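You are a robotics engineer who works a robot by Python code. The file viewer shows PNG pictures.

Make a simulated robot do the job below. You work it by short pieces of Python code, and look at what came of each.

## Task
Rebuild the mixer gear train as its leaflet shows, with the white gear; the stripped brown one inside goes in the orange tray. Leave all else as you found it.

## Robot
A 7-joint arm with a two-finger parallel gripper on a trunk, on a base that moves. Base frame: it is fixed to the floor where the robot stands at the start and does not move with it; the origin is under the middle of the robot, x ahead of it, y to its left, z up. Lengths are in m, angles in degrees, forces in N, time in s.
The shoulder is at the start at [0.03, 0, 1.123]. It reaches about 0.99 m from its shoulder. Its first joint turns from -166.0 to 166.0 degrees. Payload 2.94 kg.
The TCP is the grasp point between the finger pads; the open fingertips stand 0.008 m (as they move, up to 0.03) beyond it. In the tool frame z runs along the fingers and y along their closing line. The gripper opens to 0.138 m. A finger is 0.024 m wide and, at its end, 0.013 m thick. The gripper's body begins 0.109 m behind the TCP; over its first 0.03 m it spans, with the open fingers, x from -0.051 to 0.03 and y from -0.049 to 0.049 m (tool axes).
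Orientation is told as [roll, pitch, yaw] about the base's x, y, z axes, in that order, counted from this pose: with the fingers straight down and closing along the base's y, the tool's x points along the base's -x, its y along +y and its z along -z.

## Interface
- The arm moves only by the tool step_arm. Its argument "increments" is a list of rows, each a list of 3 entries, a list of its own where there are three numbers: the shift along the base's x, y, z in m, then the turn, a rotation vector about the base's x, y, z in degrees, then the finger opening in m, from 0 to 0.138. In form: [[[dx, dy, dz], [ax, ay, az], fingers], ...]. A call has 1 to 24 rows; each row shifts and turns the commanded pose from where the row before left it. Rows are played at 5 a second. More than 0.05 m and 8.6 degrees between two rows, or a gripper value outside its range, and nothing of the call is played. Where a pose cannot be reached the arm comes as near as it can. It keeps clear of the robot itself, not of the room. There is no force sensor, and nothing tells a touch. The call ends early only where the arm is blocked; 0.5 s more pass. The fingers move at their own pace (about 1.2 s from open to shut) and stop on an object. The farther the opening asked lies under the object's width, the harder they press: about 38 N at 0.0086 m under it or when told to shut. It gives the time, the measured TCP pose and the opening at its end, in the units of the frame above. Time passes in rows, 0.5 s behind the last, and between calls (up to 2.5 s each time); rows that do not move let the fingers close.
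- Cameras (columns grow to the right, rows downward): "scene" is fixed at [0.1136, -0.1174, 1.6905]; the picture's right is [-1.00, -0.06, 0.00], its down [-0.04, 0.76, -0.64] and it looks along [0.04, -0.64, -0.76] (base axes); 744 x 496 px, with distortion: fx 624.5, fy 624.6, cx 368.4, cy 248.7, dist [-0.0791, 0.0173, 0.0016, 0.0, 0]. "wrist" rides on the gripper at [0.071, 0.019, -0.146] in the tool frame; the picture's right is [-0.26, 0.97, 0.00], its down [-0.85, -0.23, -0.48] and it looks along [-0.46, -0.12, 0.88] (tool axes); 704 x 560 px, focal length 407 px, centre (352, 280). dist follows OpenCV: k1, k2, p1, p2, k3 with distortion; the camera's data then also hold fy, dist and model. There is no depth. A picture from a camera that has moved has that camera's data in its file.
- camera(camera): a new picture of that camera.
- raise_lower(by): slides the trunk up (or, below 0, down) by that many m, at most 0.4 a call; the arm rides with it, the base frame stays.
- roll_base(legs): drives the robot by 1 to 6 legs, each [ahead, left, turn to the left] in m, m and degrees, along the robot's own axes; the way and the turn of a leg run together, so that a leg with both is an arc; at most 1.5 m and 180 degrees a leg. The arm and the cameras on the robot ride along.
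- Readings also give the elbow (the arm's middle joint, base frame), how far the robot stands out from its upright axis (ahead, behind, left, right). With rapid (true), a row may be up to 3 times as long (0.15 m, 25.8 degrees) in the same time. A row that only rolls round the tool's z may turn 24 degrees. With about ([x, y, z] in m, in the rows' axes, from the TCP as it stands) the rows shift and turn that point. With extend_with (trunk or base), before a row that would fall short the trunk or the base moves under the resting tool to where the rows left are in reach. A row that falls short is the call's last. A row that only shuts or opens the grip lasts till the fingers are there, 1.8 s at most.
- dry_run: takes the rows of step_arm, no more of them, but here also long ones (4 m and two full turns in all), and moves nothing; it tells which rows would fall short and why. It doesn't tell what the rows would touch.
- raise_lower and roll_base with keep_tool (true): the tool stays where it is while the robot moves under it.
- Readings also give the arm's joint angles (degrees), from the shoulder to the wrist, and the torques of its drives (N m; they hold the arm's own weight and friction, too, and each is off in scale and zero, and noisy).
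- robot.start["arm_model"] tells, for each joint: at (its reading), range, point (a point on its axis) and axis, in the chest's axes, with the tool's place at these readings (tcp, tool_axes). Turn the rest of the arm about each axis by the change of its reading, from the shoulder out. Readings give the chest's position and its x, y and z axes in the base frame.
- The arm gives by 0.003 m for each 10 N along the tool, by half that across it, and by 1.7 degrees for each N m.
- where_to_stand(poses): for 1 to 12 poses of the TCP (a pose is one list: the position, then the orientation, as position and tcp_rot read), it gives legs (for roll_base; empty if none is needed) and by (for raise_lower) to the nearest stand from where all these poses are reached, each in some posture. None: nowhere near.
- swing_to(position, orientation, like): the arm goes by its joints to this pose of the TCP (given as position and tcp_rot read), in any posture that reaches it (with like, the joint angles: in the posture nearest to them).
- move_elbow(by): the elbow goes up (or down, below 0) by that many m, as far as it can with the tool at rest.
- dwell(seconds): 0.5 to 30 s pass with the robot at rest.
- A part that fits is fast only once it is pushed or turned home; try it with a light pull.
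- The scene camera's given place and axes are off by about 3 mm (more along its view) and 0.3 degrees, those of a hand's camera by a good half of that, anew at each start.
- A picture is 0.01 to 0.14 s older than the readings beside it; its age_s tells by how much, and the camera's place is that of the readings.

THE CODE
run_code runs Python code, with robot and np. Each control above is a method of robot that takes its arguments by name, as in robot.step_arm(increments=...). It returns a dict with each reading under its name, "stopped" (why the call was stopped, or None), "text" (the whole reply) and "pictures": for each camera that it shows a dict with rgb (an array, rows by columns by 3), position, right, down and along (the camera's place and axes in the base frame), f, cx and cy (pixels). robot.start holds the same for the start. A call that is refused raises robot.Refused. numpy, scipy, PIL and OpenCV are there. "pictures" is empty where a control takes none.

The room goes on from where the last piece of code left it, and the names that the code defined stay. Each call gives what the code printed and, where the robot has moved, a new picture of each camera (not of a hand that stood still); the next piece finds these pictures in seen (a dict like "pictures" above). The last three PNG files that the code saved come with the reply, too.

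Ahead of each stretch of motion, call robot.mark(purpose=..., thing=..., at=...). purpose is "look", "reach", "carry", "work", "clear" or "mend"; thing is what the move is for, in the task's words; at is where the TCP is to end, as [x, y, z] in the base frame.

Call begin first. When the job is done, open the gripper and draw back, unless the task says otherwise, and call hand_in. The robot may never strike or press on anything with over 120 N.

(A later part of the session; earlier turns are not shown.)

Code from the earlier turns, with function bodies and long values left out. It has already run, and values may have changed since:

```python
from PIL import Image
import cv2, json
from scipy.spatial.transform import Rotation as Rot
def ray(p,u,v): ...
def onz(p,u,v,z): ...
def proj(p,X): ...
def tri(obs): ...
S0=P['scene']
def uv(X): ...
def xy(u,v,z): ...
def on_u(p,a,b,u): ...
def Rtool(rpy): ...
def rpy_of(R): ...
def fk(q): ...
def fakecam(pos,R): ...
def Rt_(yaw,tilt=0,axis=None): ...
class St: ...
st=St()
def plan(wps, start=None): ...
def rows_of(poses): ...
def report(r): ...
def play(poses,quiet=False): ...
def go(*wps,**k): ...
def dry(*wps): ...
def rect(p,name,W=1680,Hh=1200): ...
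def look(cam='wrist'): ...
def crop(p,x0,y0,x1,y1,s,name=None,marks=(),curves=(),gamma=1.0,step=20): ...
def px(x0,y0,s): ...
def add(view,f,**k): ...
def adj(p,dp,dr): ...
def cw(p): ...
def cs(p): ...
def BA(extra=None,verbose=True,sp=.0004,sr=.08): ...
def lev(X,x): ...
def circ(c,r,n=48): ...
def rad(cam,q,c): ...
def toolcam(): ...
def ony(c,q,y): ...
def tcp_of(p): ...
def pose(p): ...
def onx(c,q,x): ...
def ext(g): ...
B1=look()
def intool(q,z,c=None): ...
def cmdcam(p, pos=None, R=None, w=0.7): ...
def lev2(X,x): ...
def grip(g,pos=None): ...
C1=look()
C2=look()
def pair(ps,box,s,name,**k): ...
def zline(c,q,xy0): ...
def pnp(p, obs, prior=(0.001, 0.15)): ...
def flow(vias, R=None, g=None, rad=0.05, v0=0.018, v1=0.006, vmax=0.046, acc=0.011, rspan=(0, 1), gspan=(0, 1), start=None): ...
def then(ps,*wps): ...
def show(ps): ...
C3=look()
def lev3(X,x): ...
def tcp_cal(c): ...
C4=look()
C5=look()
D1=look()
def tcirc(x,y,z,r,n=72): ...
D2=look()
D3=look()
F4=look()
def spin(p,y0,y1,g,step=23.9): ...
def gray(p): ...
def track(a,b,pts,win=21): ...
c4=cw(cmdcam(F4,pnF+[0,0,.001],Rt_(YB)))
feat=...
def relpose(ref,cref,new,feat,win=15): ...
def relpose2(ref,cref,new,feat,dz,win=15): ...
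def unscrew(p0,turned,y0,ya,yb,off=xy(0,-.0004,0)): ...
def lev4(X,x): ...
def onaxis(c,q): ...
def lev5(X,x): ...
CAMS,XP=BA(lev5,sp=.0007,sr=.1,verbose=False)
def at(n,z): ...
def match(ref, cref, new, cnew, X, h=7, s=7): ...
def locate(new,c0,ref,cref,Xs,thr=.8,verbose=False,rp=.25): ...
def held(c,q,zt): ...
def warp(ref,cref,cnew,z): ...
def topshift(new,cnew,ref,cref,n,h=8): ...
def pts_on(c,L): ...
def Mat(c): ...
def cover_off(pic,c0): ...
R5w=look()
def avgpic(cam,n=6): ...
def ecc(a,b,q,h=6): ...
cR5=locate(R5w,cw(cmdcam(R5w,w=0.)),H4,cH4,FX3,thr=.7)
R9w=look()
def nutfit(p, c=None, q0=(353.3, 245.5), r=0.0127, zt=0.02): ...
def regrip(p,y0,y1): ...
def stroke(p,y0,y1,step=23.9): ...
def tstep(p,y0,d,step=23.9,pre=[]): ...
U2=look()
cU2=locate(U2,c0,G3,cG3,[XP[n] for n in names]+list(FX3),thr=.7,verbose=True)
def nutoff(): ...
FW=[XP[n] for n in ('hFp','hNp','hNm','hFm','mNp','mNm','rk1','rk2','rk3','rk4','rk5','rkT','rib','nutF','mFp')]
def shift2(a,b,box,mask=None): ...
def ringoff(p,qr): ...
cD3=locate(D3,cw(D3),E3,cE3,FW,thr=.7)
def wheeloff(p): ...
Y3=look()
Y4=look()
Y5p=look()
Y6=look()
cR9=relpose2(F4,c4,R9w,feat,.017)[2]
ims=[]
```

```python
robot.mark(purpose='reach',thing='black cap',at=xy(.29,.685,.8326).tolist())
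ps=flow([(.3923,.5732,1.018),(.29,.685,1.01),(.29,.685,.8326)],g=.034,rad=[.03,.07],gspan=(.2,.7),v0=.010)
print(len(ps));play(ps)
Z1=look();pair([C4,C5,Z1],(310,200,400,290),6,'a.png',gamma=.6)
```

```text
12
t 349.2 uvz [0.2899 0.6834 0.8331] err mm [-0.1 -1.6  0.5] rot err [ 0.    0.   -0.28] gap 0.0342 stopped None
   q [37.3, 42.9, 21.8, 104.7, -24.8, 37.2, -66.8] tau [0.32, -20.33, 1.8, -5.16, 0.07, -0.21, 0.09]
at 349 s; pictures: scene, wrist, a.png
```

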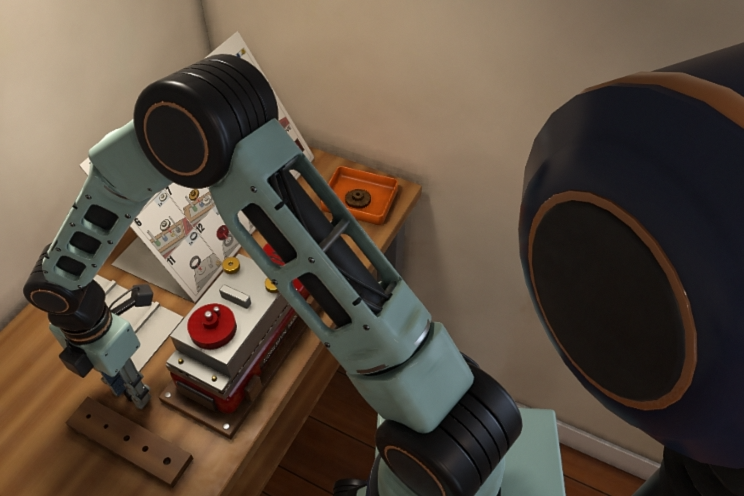

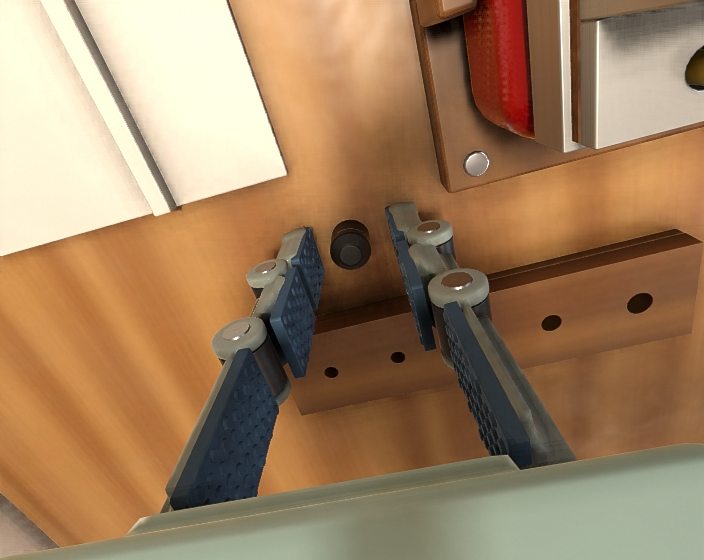

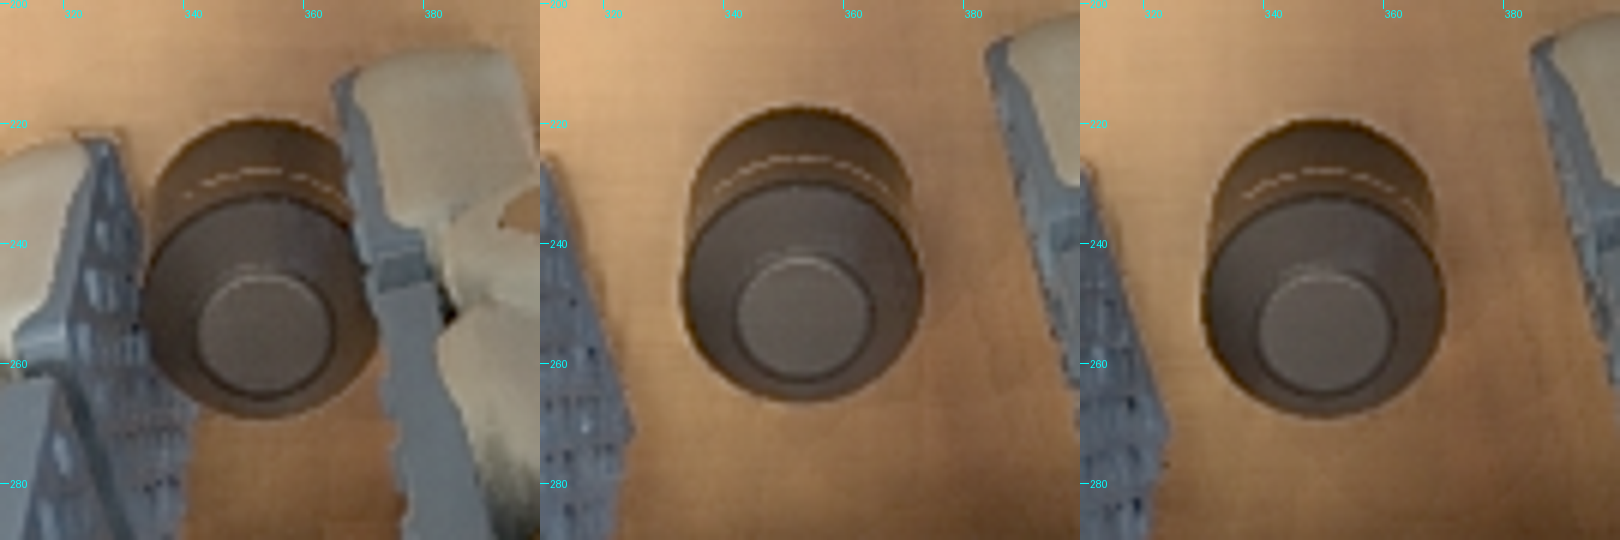

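```python
d=intool((350.2,254.7),.0125)-intool((353.2,254.0),.0125);dw=st.R@d;print(d,uv(dw))
p_=st.p+dw*.8+[0,0,.0032]
play([(p_,st.R,.034),(p_,st.R,.006)])
Z2=look();pair([C1,C2,Z2],(310,200,400,290),6,'a.png',gamma=.6)
```

```text
[ 0.     -0.0013  0.    ] [ 0.      0.0013 -0.    ]
t 350.1 uvz [0.2892 0.6852 0.8368] err mm [-0.8 -0.9  1. ] rot err [ 0.    0.   -0.28] gap 0.0179 stopped None
   q [37.4, 42.6, 22.0, 104.6, -24.6, 37.6, -66.9] tau [0.58, -19.37, 1.85, -5.34, 0.12, -0.01, 0.07]
at 350 s; pictures: scene, wrist, a.png
```

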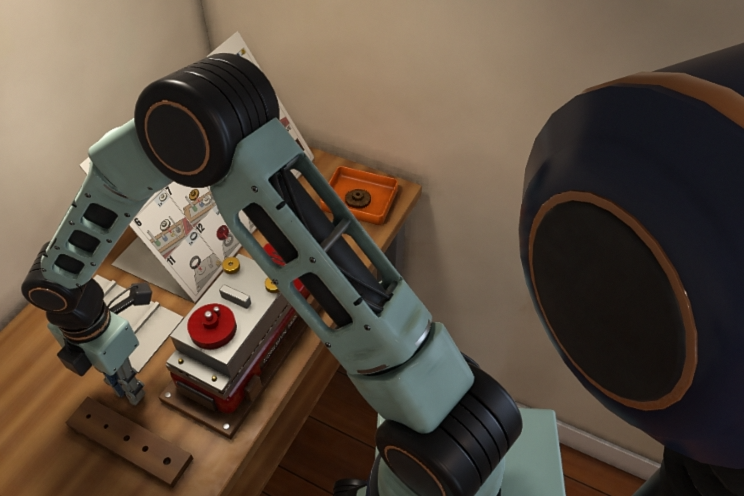

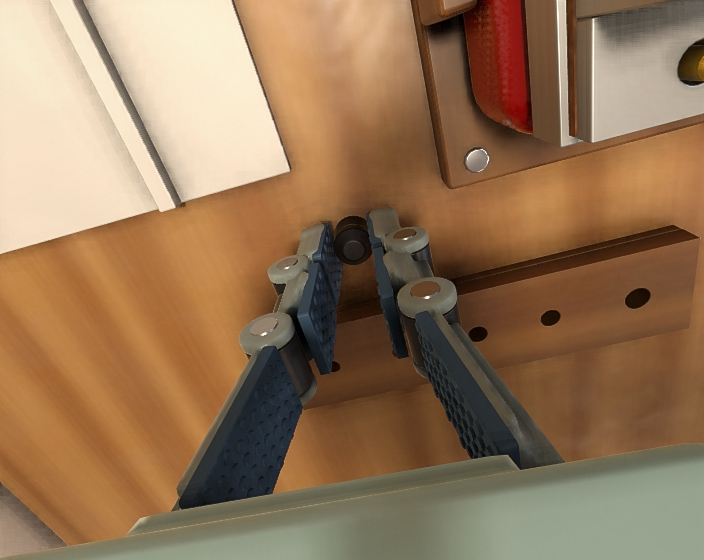

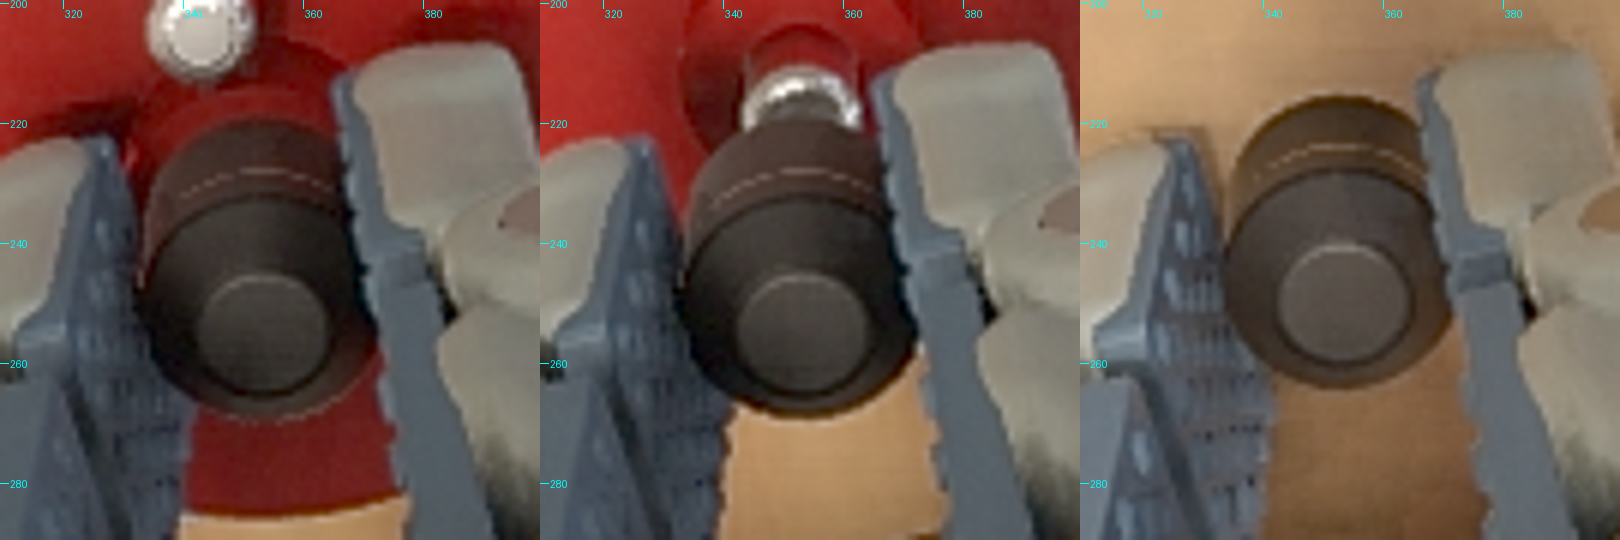

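```python
cC3=CAMS['C3']
FC=[XP[n] for n in ('rk1','rk2','rk3','rk4','rk5','sFm','mNm','rkT','rib','rkB')]+[onz(cC3,x,y,.8015) for x,y in ((120,330),(200,280),(350,120),(560,200),(80,400),(330,60))]
cs_={}
for n in ('C4','C5','Z1','Z2'):
    p=globals()[n];cs_[n]=locate(p,cw(p),C3,cC3,FC,thr=.75);print(n,uv(tcp_cal(cs_[n])[0]))
def capq(p,ref=C2,q0=(353.2,254.8)):
    G=lambda p:(255*(p['rgb'].mean(2)/255.)**.6).astype(np.float32)
    A=G(ref)[240:268,340:367];r=cv2.matchTemplate(G(p)[225:280,330:378],A,cv2.TM_CCOEFF_NORMED);j,i=np.unravel_index(r.argmax(),r.shape)
    W=np.float32([[1,0,330+i],[0,1,225+j]]);cc,W=cv2.findTransformECC(A,G(p),W,cv2.MOTION_TRANSLATION,(3,200,1e-6),None,1)
    return np.array([q0[0]+W[0,2]-340,q0[1]+W[1,2]-240]),round(cc,3)
for n in ('B1','C1','C2','C3','C4','C5','Z1','Z2'): print(n,capq(globals()[n],C4))
cC1=locate(C1,cw(C1),D3,cD3,FW,thr=.7);cB1=locate(B1,cw(B1),D3,cD3,FW,thr=.7);cC2=locate(C2,cw(C2),D3,cD3,FW,thr=.7)
print([uv(tcp_cal(c)[0]) for c in (cB1,cC1,cC2)],uv(XP['cap']))
for n in ('C5','Z1','Z2'):
    for z in (.820,.821,.822): print(n,z,uv(onz(cs_[n],*capq(globals()[n],C4)[0],z)))
for z in (.981,.982,.983): print('B1',z,uv(onz(cB1,*capq(B1,C4)[0],z)),uv(onz(cC1,*capq(C1,C4)[0],z)))
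```

```text
located on 15 of 16 median px 0.19 max 1.64
C4 [0.2898 0.6853 0.8338]
located on 12 of 16 median px 0.56 max 1.64
C5 [0.2897 0.6852 0.8337]
located on 13 of 16 median px 0.31 max 2.05
Z1 [0.2899 0.6838 0.8323]
located on 15 of 16 median px 0.17 max 2.4
Z2 [0.2896 0.6849 0.8357]
B1 (array([351.7626, 257.0398], dtype=float32), 0.868)
C1 (array([353.0491, 254.584 ], dtype=float32), 0.879)
C2 (array([353.1176, 254.6328], dtype=float32), 0.893)
C3 (array([353.1895, 254.7521], dtype=float32), 0.99)
C4 (array([353.2, 254.8], dtype=float32), 1.0)
C5 (array([353.1234, 252.1859], dtype=float32), 0.911)
Z1 (array([350.0049, 254.6913], dtype=float32), 0.934)
Z2 (array([353.0023, 249.8543], dtype=float32), 0.939)
located on 9 of 15 median px 0.07 max 0.14
located on 11 of 15 median px 0.09 max 0.19
located on 9 of 15 median px 0.02 max 0.11
[array([0.395 , 0.5725, 0.9934]), array([0.3939, 0.5731, 0.9934]), array([0.3941, 0.5732, 1.026 ])] [0.3936 0.5732 0.9819]
C5 0.82 [0.2897 0.6853 0.82  ]
C5 0.821 [0.2901 0.6852 0.821 ]
C5 0.822 [0.2906 0.6851 0.822 ]
Z1 0.82 [0.2897 0.6853 0.82  ]
Z1 0.821 [0.2902 0.6852 0.821 ]
Z1 0.822 [0.2906 0.685  0.822 ]
Z2 0.82 [0.2897 0.6849 0.82  ]
Z2 0.821 [0.2901 0.6848 0.821 ]
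Z2 0.822 [0.2906 0.6847 0.822 ]
B1 0.981 [0.3935 0.5735 0.981 ] [0.3934 0.5733 0.981 ]
B1 0.982 [0.3939 0.5734 0.982 ] [0.3938 0.5732 0.982 ]
B1 0.983 [0.3944 0.5733 0.983 ] [0.3943 0.5731 0.983 ]
at 350 s; pictures: none, as the robot has not moved
```

```python
ZC=.0163
print(intool((353.0,249.85),ZC),intool((353.05,254.6),.0119))
robot.mark(purpose='carry',thing='black cap',at=xy(.3932,.5732,.9975).tolist())
q=uv(st.p)
ps=flow([(q[0],q[1],1.035),(.3927,.5738,1.035),(.3927,.5738,1.0115)],rad=[.08,.02],v0=.012,v1=.004)
print(len(ps));play(ps)
seatC=held(cC1,(353.05,254.6),.0119)
def capoff(p):
    c=locate(p,cw(cmdcam(p,w=.5)),C1,cC1,FW+[XP['pin']],thr=.8);t=uv(tcp_cal(c)[0]);q,cc=capq(p,C4)
    dr=1e3*uv(held(c,q,ZC)-seatC);print('tcp',t,'px',q,cc,'cap from old seat',dr.round(2),'tilt',uv(np.degrees(Rot.from_matrix(tcp_cal(c)[1]@tcp_cal(cC1)[1].T).as_rotvec())));return c,dr
Z3=look();cZ3,e=capoff(Z3)
pair([C2,Z3],(310,190,400,280),8,'a.png',gamma=.6)
```

```text
[-0.0001 -0.0001  0.0163] [-0.0003 -0.0001  0.0119]
11
t 352.7 uvz [0.3936 0.5753 1.0135] err mm [0.9 1.5 2. ] rot err [ 0.    0.   -0.28] gap 0.0179 stopped None
   q [59.6, 9.6, 26.7, 119.4, -5.5, 52.2, -95.9] tau [0.2, -11.82, 0.55, -6.78, 0.05, -0.17, 0.14]
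located on 11 of 16 median px 0.09 max 1.16
tcp [0.3941 0.575  1.0131] px [352.9219 249.7737] 0.885 cap from old seat [ 0.56  1.81 15.38] tilt [-0.1049 -0.0949  0.0704]
at 353 s; pictures: scene, wrist, a.png
```

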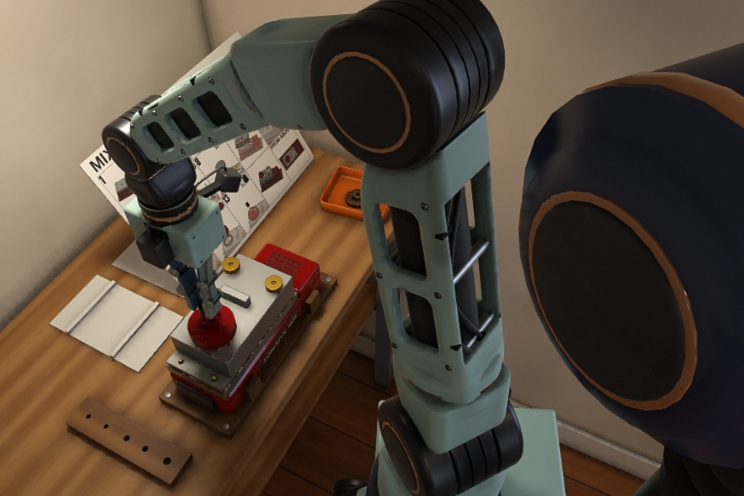

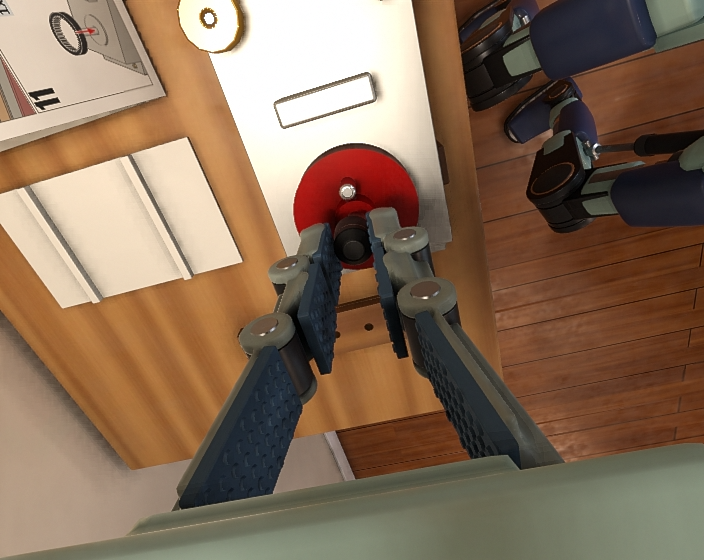

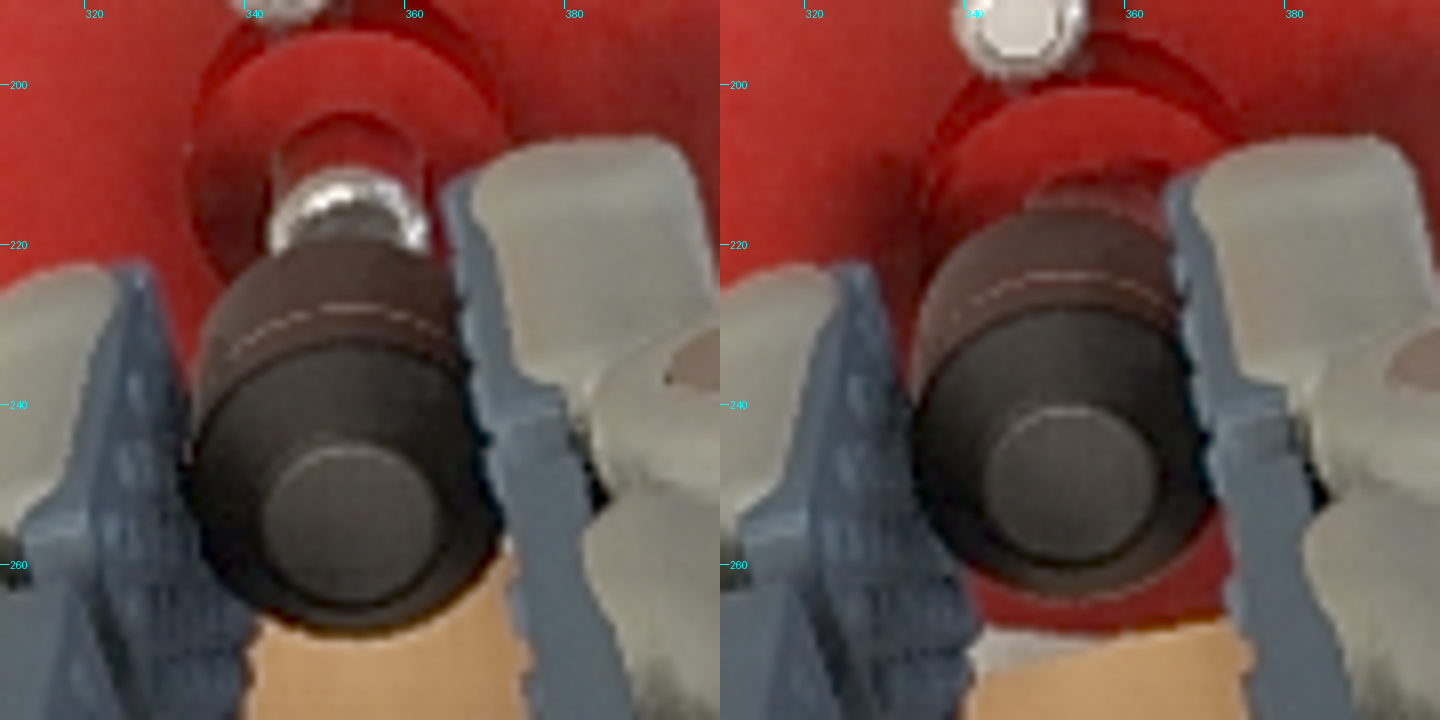

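```python
go((xy(.3927,.5728,1.0080),st.R,.006,.002))
Z4=look();cZ4,e=capoff(Z4)
```

```text
t 353.4 uvz [0.3941 0.5719 1.01  ] err mm [ 1.4 -0.9  2. ] rot err [ 0.    0.1  -0.38] gap 0.0179 stopped None
   q [59.5, 9.7, 26.6, 119.9, -5.6, 51.5, -95.8] tau [0.51, -11.74, 0.01, -7.15, 0.14, 0.04, 0.07]
located on 11 of 16 median px 0.12 max 1.1
tcp [0.3942 0.5735 1.0089] px [352.9008 249.7449] 0.883 cap from old seat [ 0.59  0.31 11.13] tilt [-0.1196 -0.1049  0.0664]
at 353 s; pictures: scene, wrist
```

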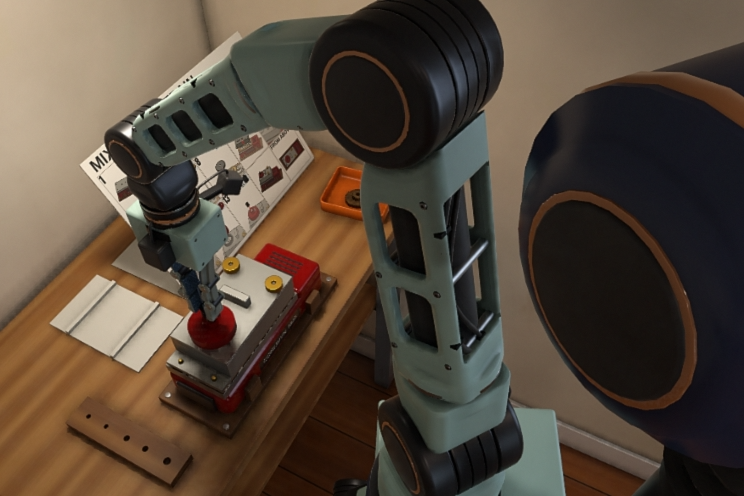

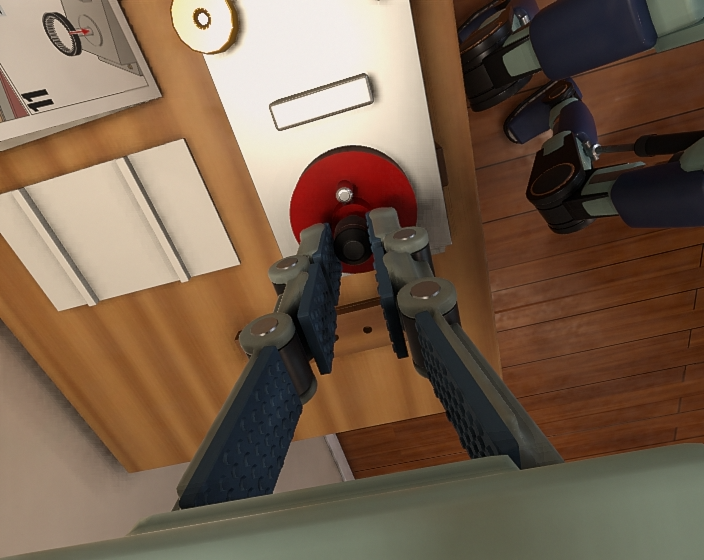

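```python
robot.mark(purpose='work',thing='black cap',at=xy(.3924,.5727,.9975).tolist())
go((xy(.3923,.5726,1.0060),st.R,.006,.002),(xy(.3923,.5726,.9950),st.R,.006,.002))
Z5=look();cZ5,e=capoff(Z5)
pair([C1,Z5],(310,190,400,280),8,'a.png',gamma=.6)
```

```text
t 355.2 uvz [0.3932 0.5727 0.9994] err mm [0.9 0.1 4.4] rot err [ 0.1  -0.   -0.38] gap 0.0179 stopped None
   q [59.1, 10.8, 26.3, 120.8, -6.3, 49.7, -95.1] tau [0.26, -8.34, -0.19, -4.66, 0.01, -0.34, 0.1]
located on 13 of 16 median px 0.24 max 2.66
tcp [0.3935 0.5733 0.9987] px [352.8848 249.6704] 0.871 cap from old seat [-0.03  0.11  0.94] tilt [ 0.0264 -0.1557  0.0553]
at 355 s; pictures: scene, wrist, a.png
```

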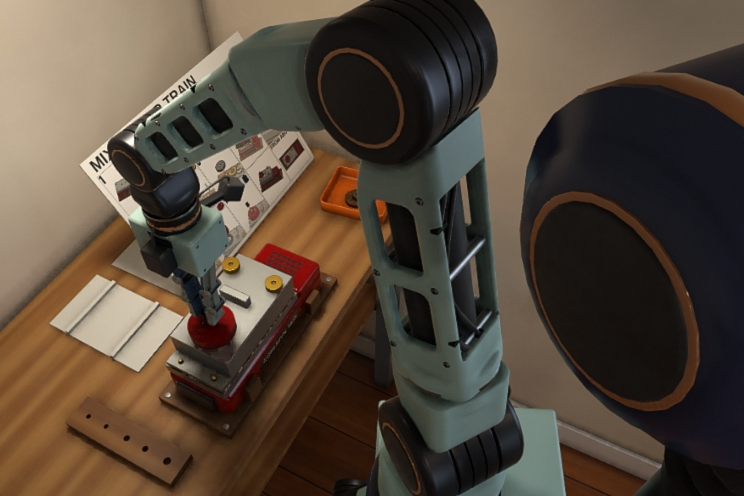

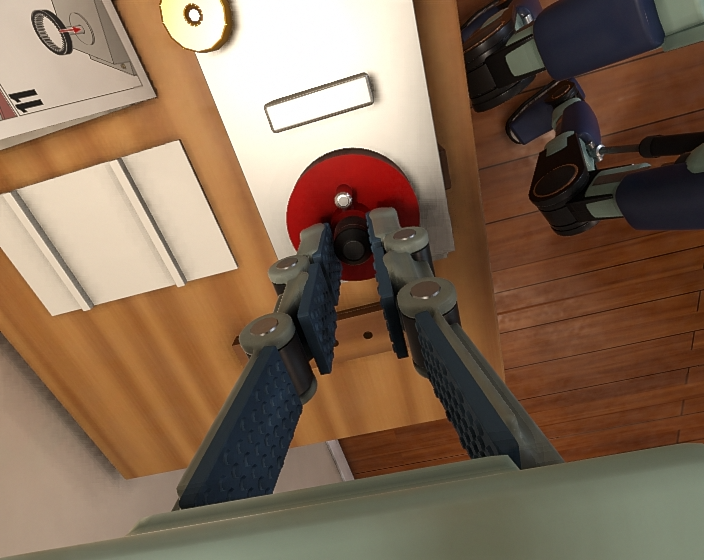

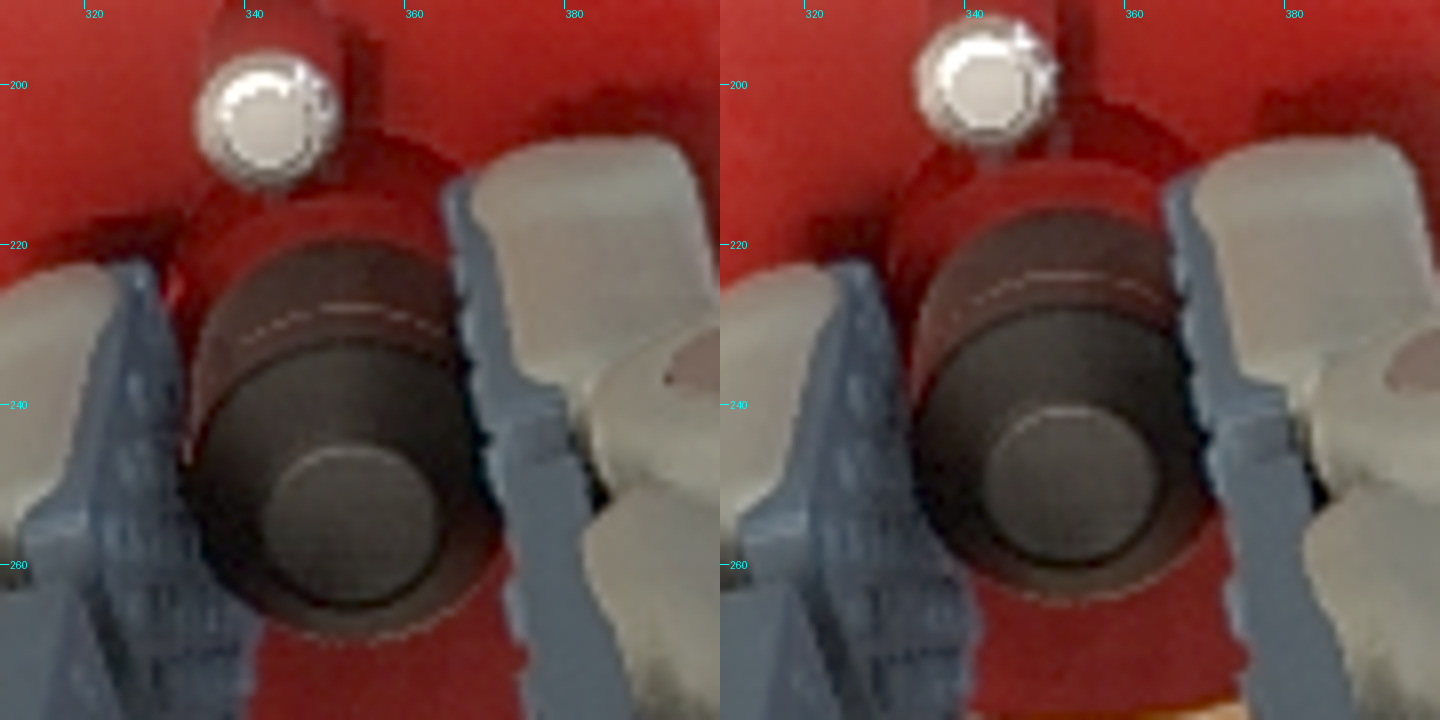

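```python
go((xy(.3924,.5727,.9895),st.R,.006,.0015))
Z6=look();cZ6,e=capoff(Z6)
pair([C1,Z5,Z6],(320,190,385,280),8,'a.png',gamma=.6)
```

```text
t 356.2 uvz [0.3942 0.5728 0.9987] err mm [1.8 0.1 9.2] rot err [ 0.2  -0.2  -0.28] gap 0.0179 stopped None
   q [58.9, 10.9, 26.2, 120.9, -6.6, 49.3, -94.8] tau [0.38, -4.75, -0.06, -0.81, 0.36, -0.02, 0.02]
located on 15 of 16 median px 0.21 max 2.41
tcp [0.3935 0.5734 0.9981] px [352.8911 249.8267] 0.881 cap from old seat [-0.01  0.26  0.3 ] tilt [ 0.1327 -0.3777  0.1322]
at 356 s; pictures: scene, wrist, a.png
```

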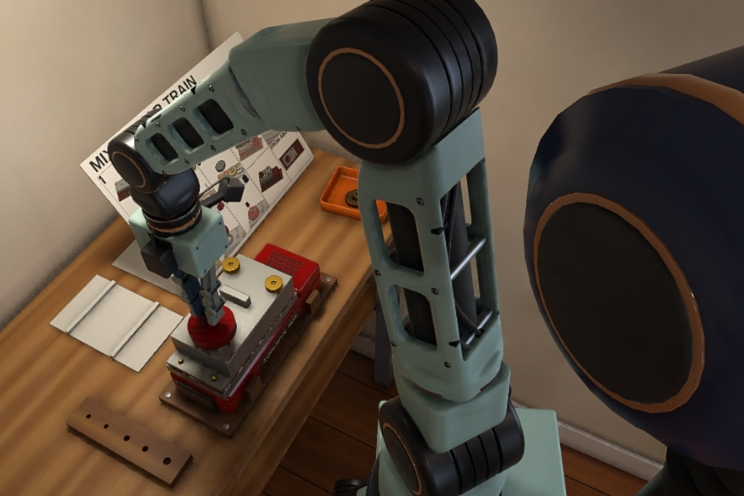

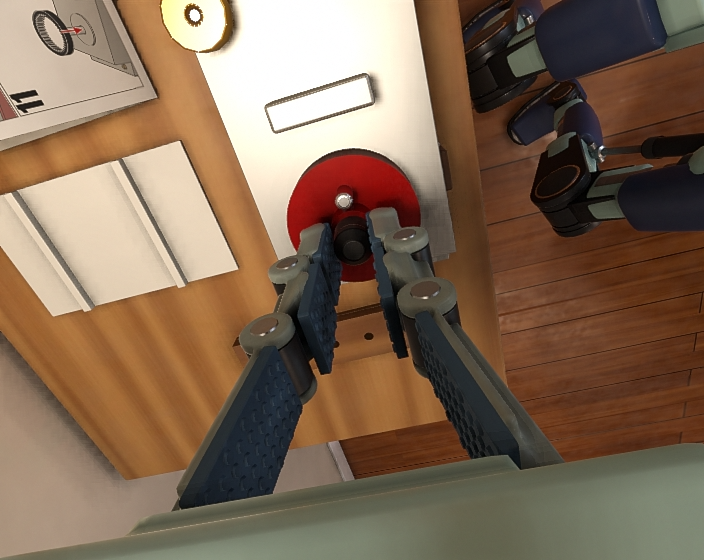

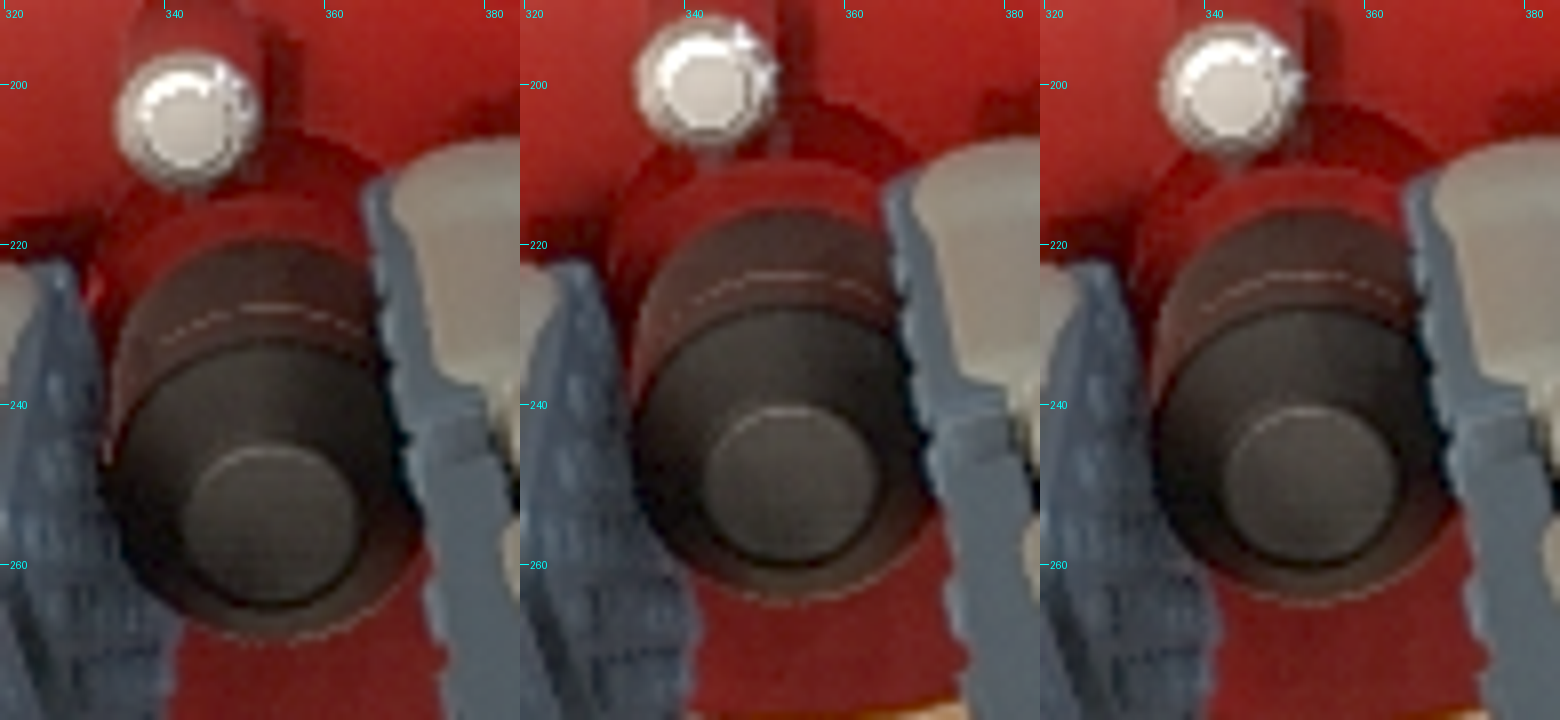

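```python
go((xy(.3926,.5728,.9994),st.R,.006,.0035))
Z7=look();cZ7,e=capoff(Z7)
pair([C1,Z6,Z7],(320,190,385,280),8,'a.png',gamma=.6)
```

```text
t 357.0 uvz [0.3945 0.5729 0.9987] err mm [ 1.9  0.1 -0.7] rot err [ 0.1  -0.   -0.28] gap 0.0179 stopped None
   q [59.2, 10.6, 26.2, 120.9, -6.1, 49.5, -95.4] tau [1.07, -14.63, -0.13, -6.83, -0.06, 1.17, 0.02]
located on 13 of 16 median px 0.18 max 2.37
tcp [0.3939 0.5734 0.9979] px [352.8591 249.7905] 0.873 cap from old seat [0.27 0.27 0.15] tilt [ 0.0464 -0.0544  0.0576]
at 357 s; pictures: scene, wrist, a.png
```

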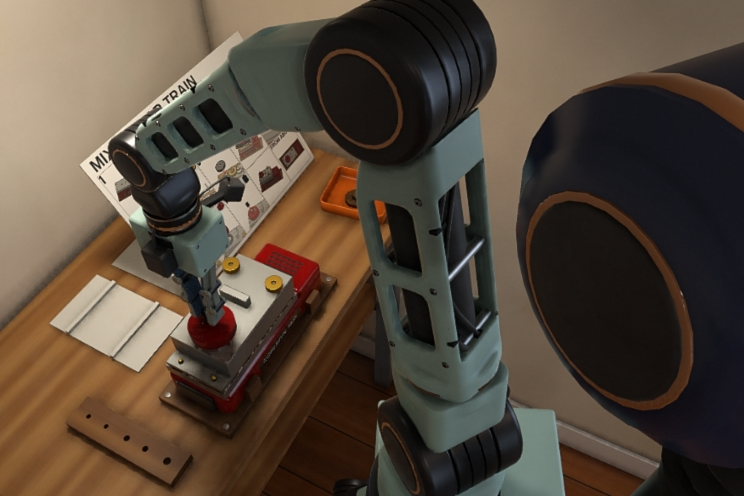

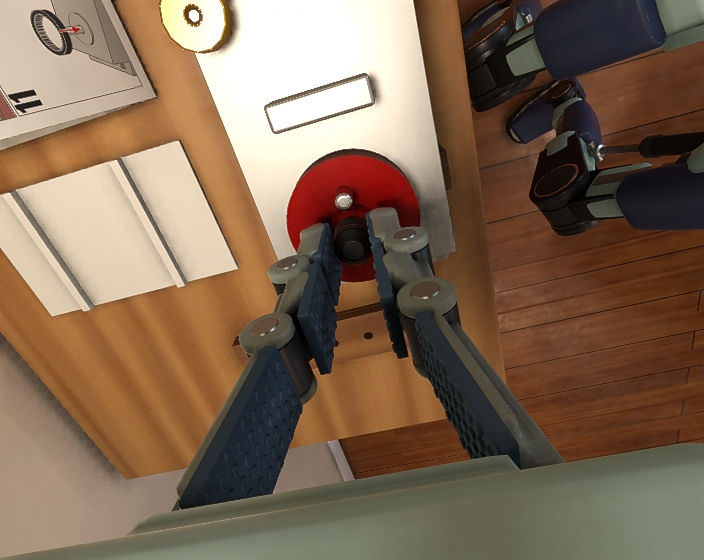

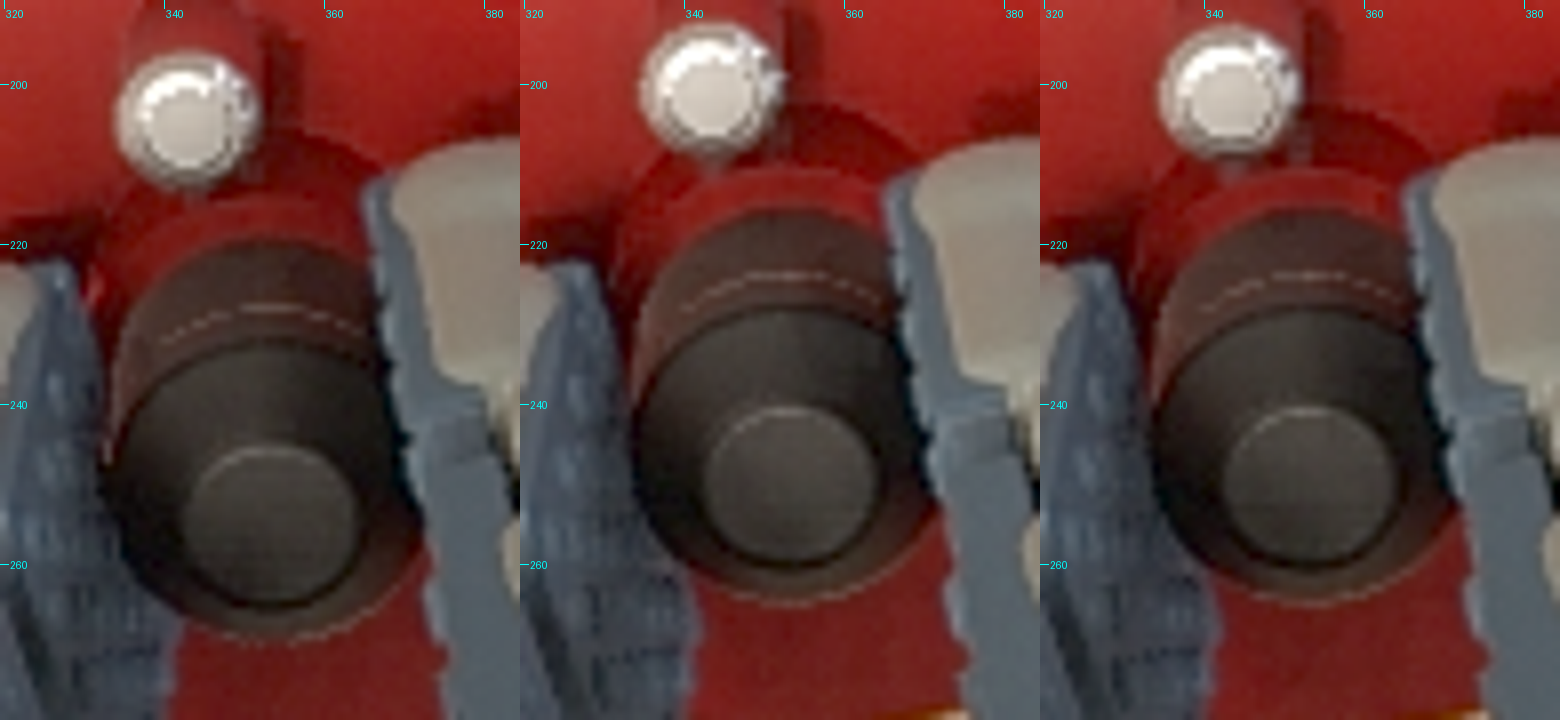

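```python
robot.mark(purpose='clear',thing='black cap',at=xy(.385,.573,1.13).tolist())
play([(st.p,st.R,.04)],quiet=True)
play(flow([(.3926,.5728,1.04),(.385,.573,1.13)],g=.07,rad=.03,gspan=(.2,.9),v0=.010,v1=.012))
Z8=look();Z8s=avgpic('scene')
pair([S0,Z8s],(150,230,340,440),4,'a.png')
Image.fromarray(np.vstack([S0['rgb'],Z8s['rgb']])).save('b.png')
c=cs(S0)
for n in ['cap','pin','nutF','nutN','cFm','cNp','cNm','cFp','hNp','rk3','mNm','sNm']:
    print(n,ecc(S0,Z8s,proj(c,XP[n])[0],5))
```

```text
t 359.5 uvz [0.3848 0.5738 1.1322] err mm [-0.2  0.8  2.2] rot err [ 0.    0.   -0.18] gap 0.0691 stopped None
   q [59.0, 0.8, 25.4, 107.8, -0.3, 71.6, -99.5] tau [0.86, -9.72, -0.55, -7.77, 0.15, -0.07, 0.08]
cap (array([0.  , 0.12], dtype=float32), 0.995)
pin (array([0.08, 0.01], dtype=float32), 0.998)
nutF (array([ 0.07, -0.01], dtype=float32), 0.985)
nutN (array([-0.02,  0.09], dtype=float32), 0.992)
cFm (array([ 0.17, -0.03], dtype=float32), 0.993)
cNp (array([0.26, 0.19], dtype=float32), 0.996)
cNm (array([0.19, 0.22], dtype=float32), 0.997)
cFp (array([0.12, 0.04], dtype=float32), 0.995)
hNp (array([0.22, 0.08], dtype=float32), 0.99)
rk3 (array([0.01, 0.05], dtype=float32), 0.999)
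mNm (array([0.05, 0.05], dtype=float32), 0.999)
sNm (array([0.07, 0.37], dtype=float32), 0.974)
at 359 s; pictures: scene, wrist, a.png, b.png
```

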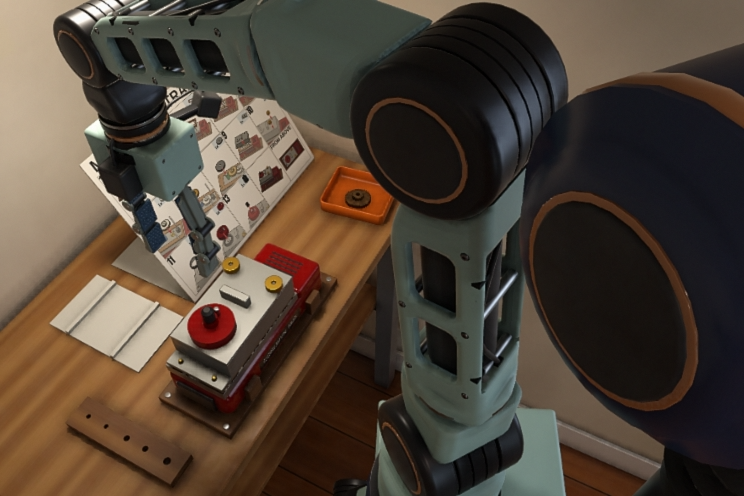

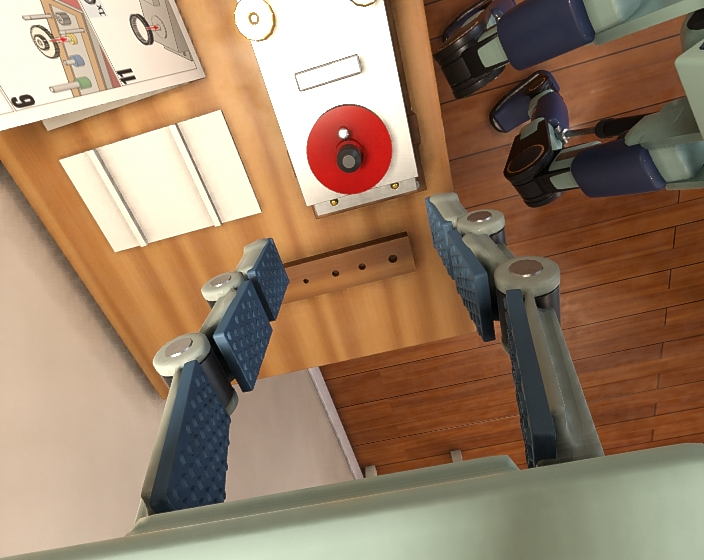

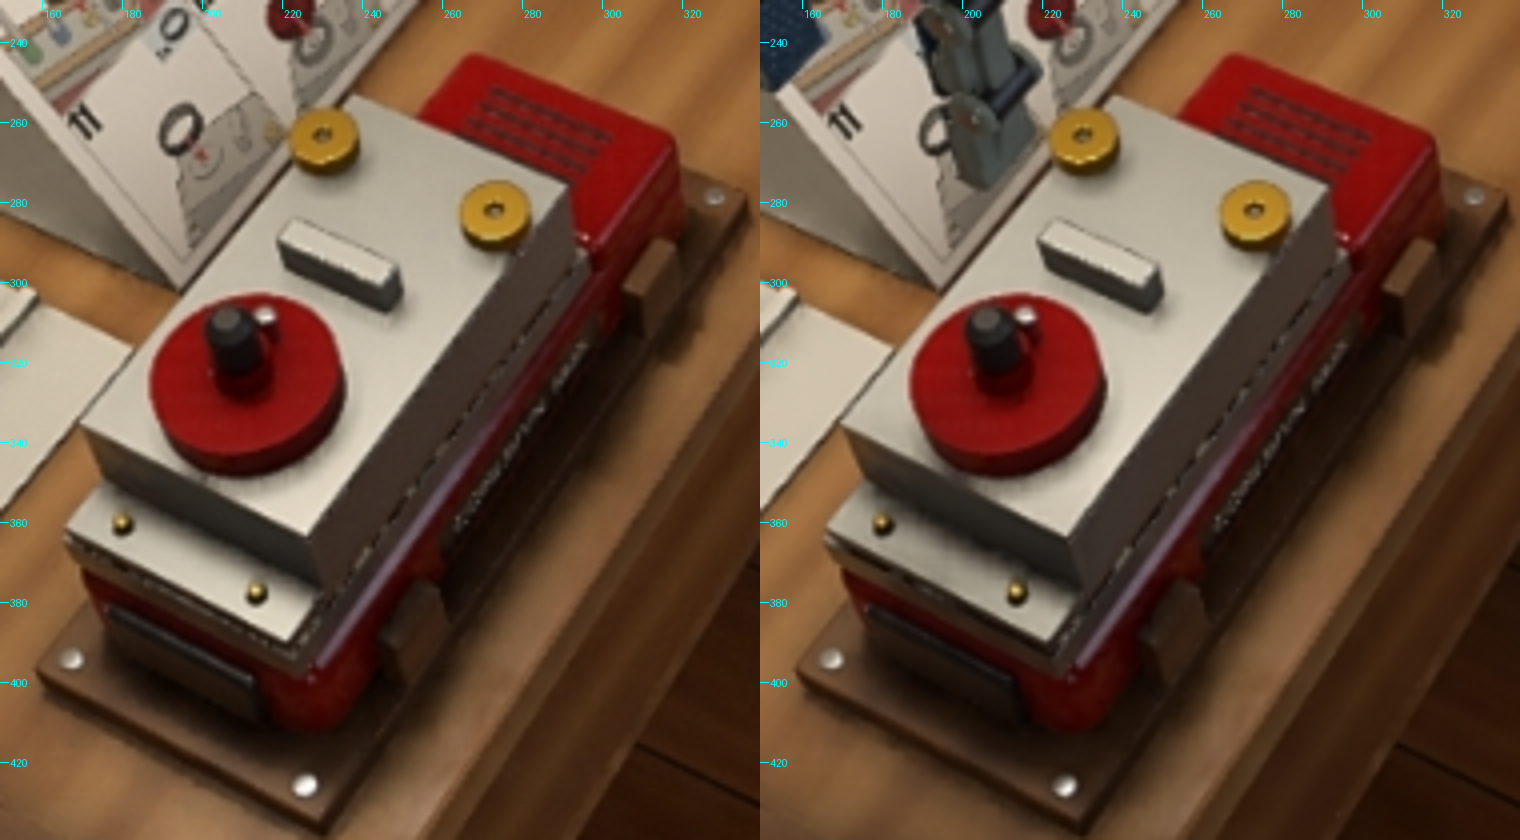

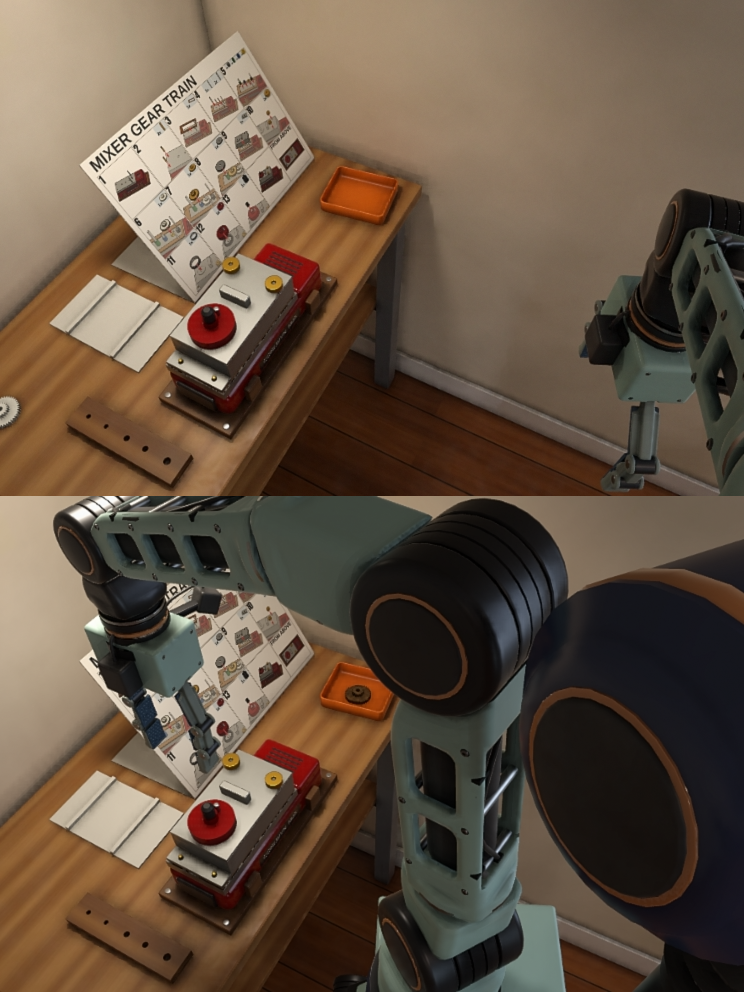

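Request:
hand_in()

```text
Handed in.
```

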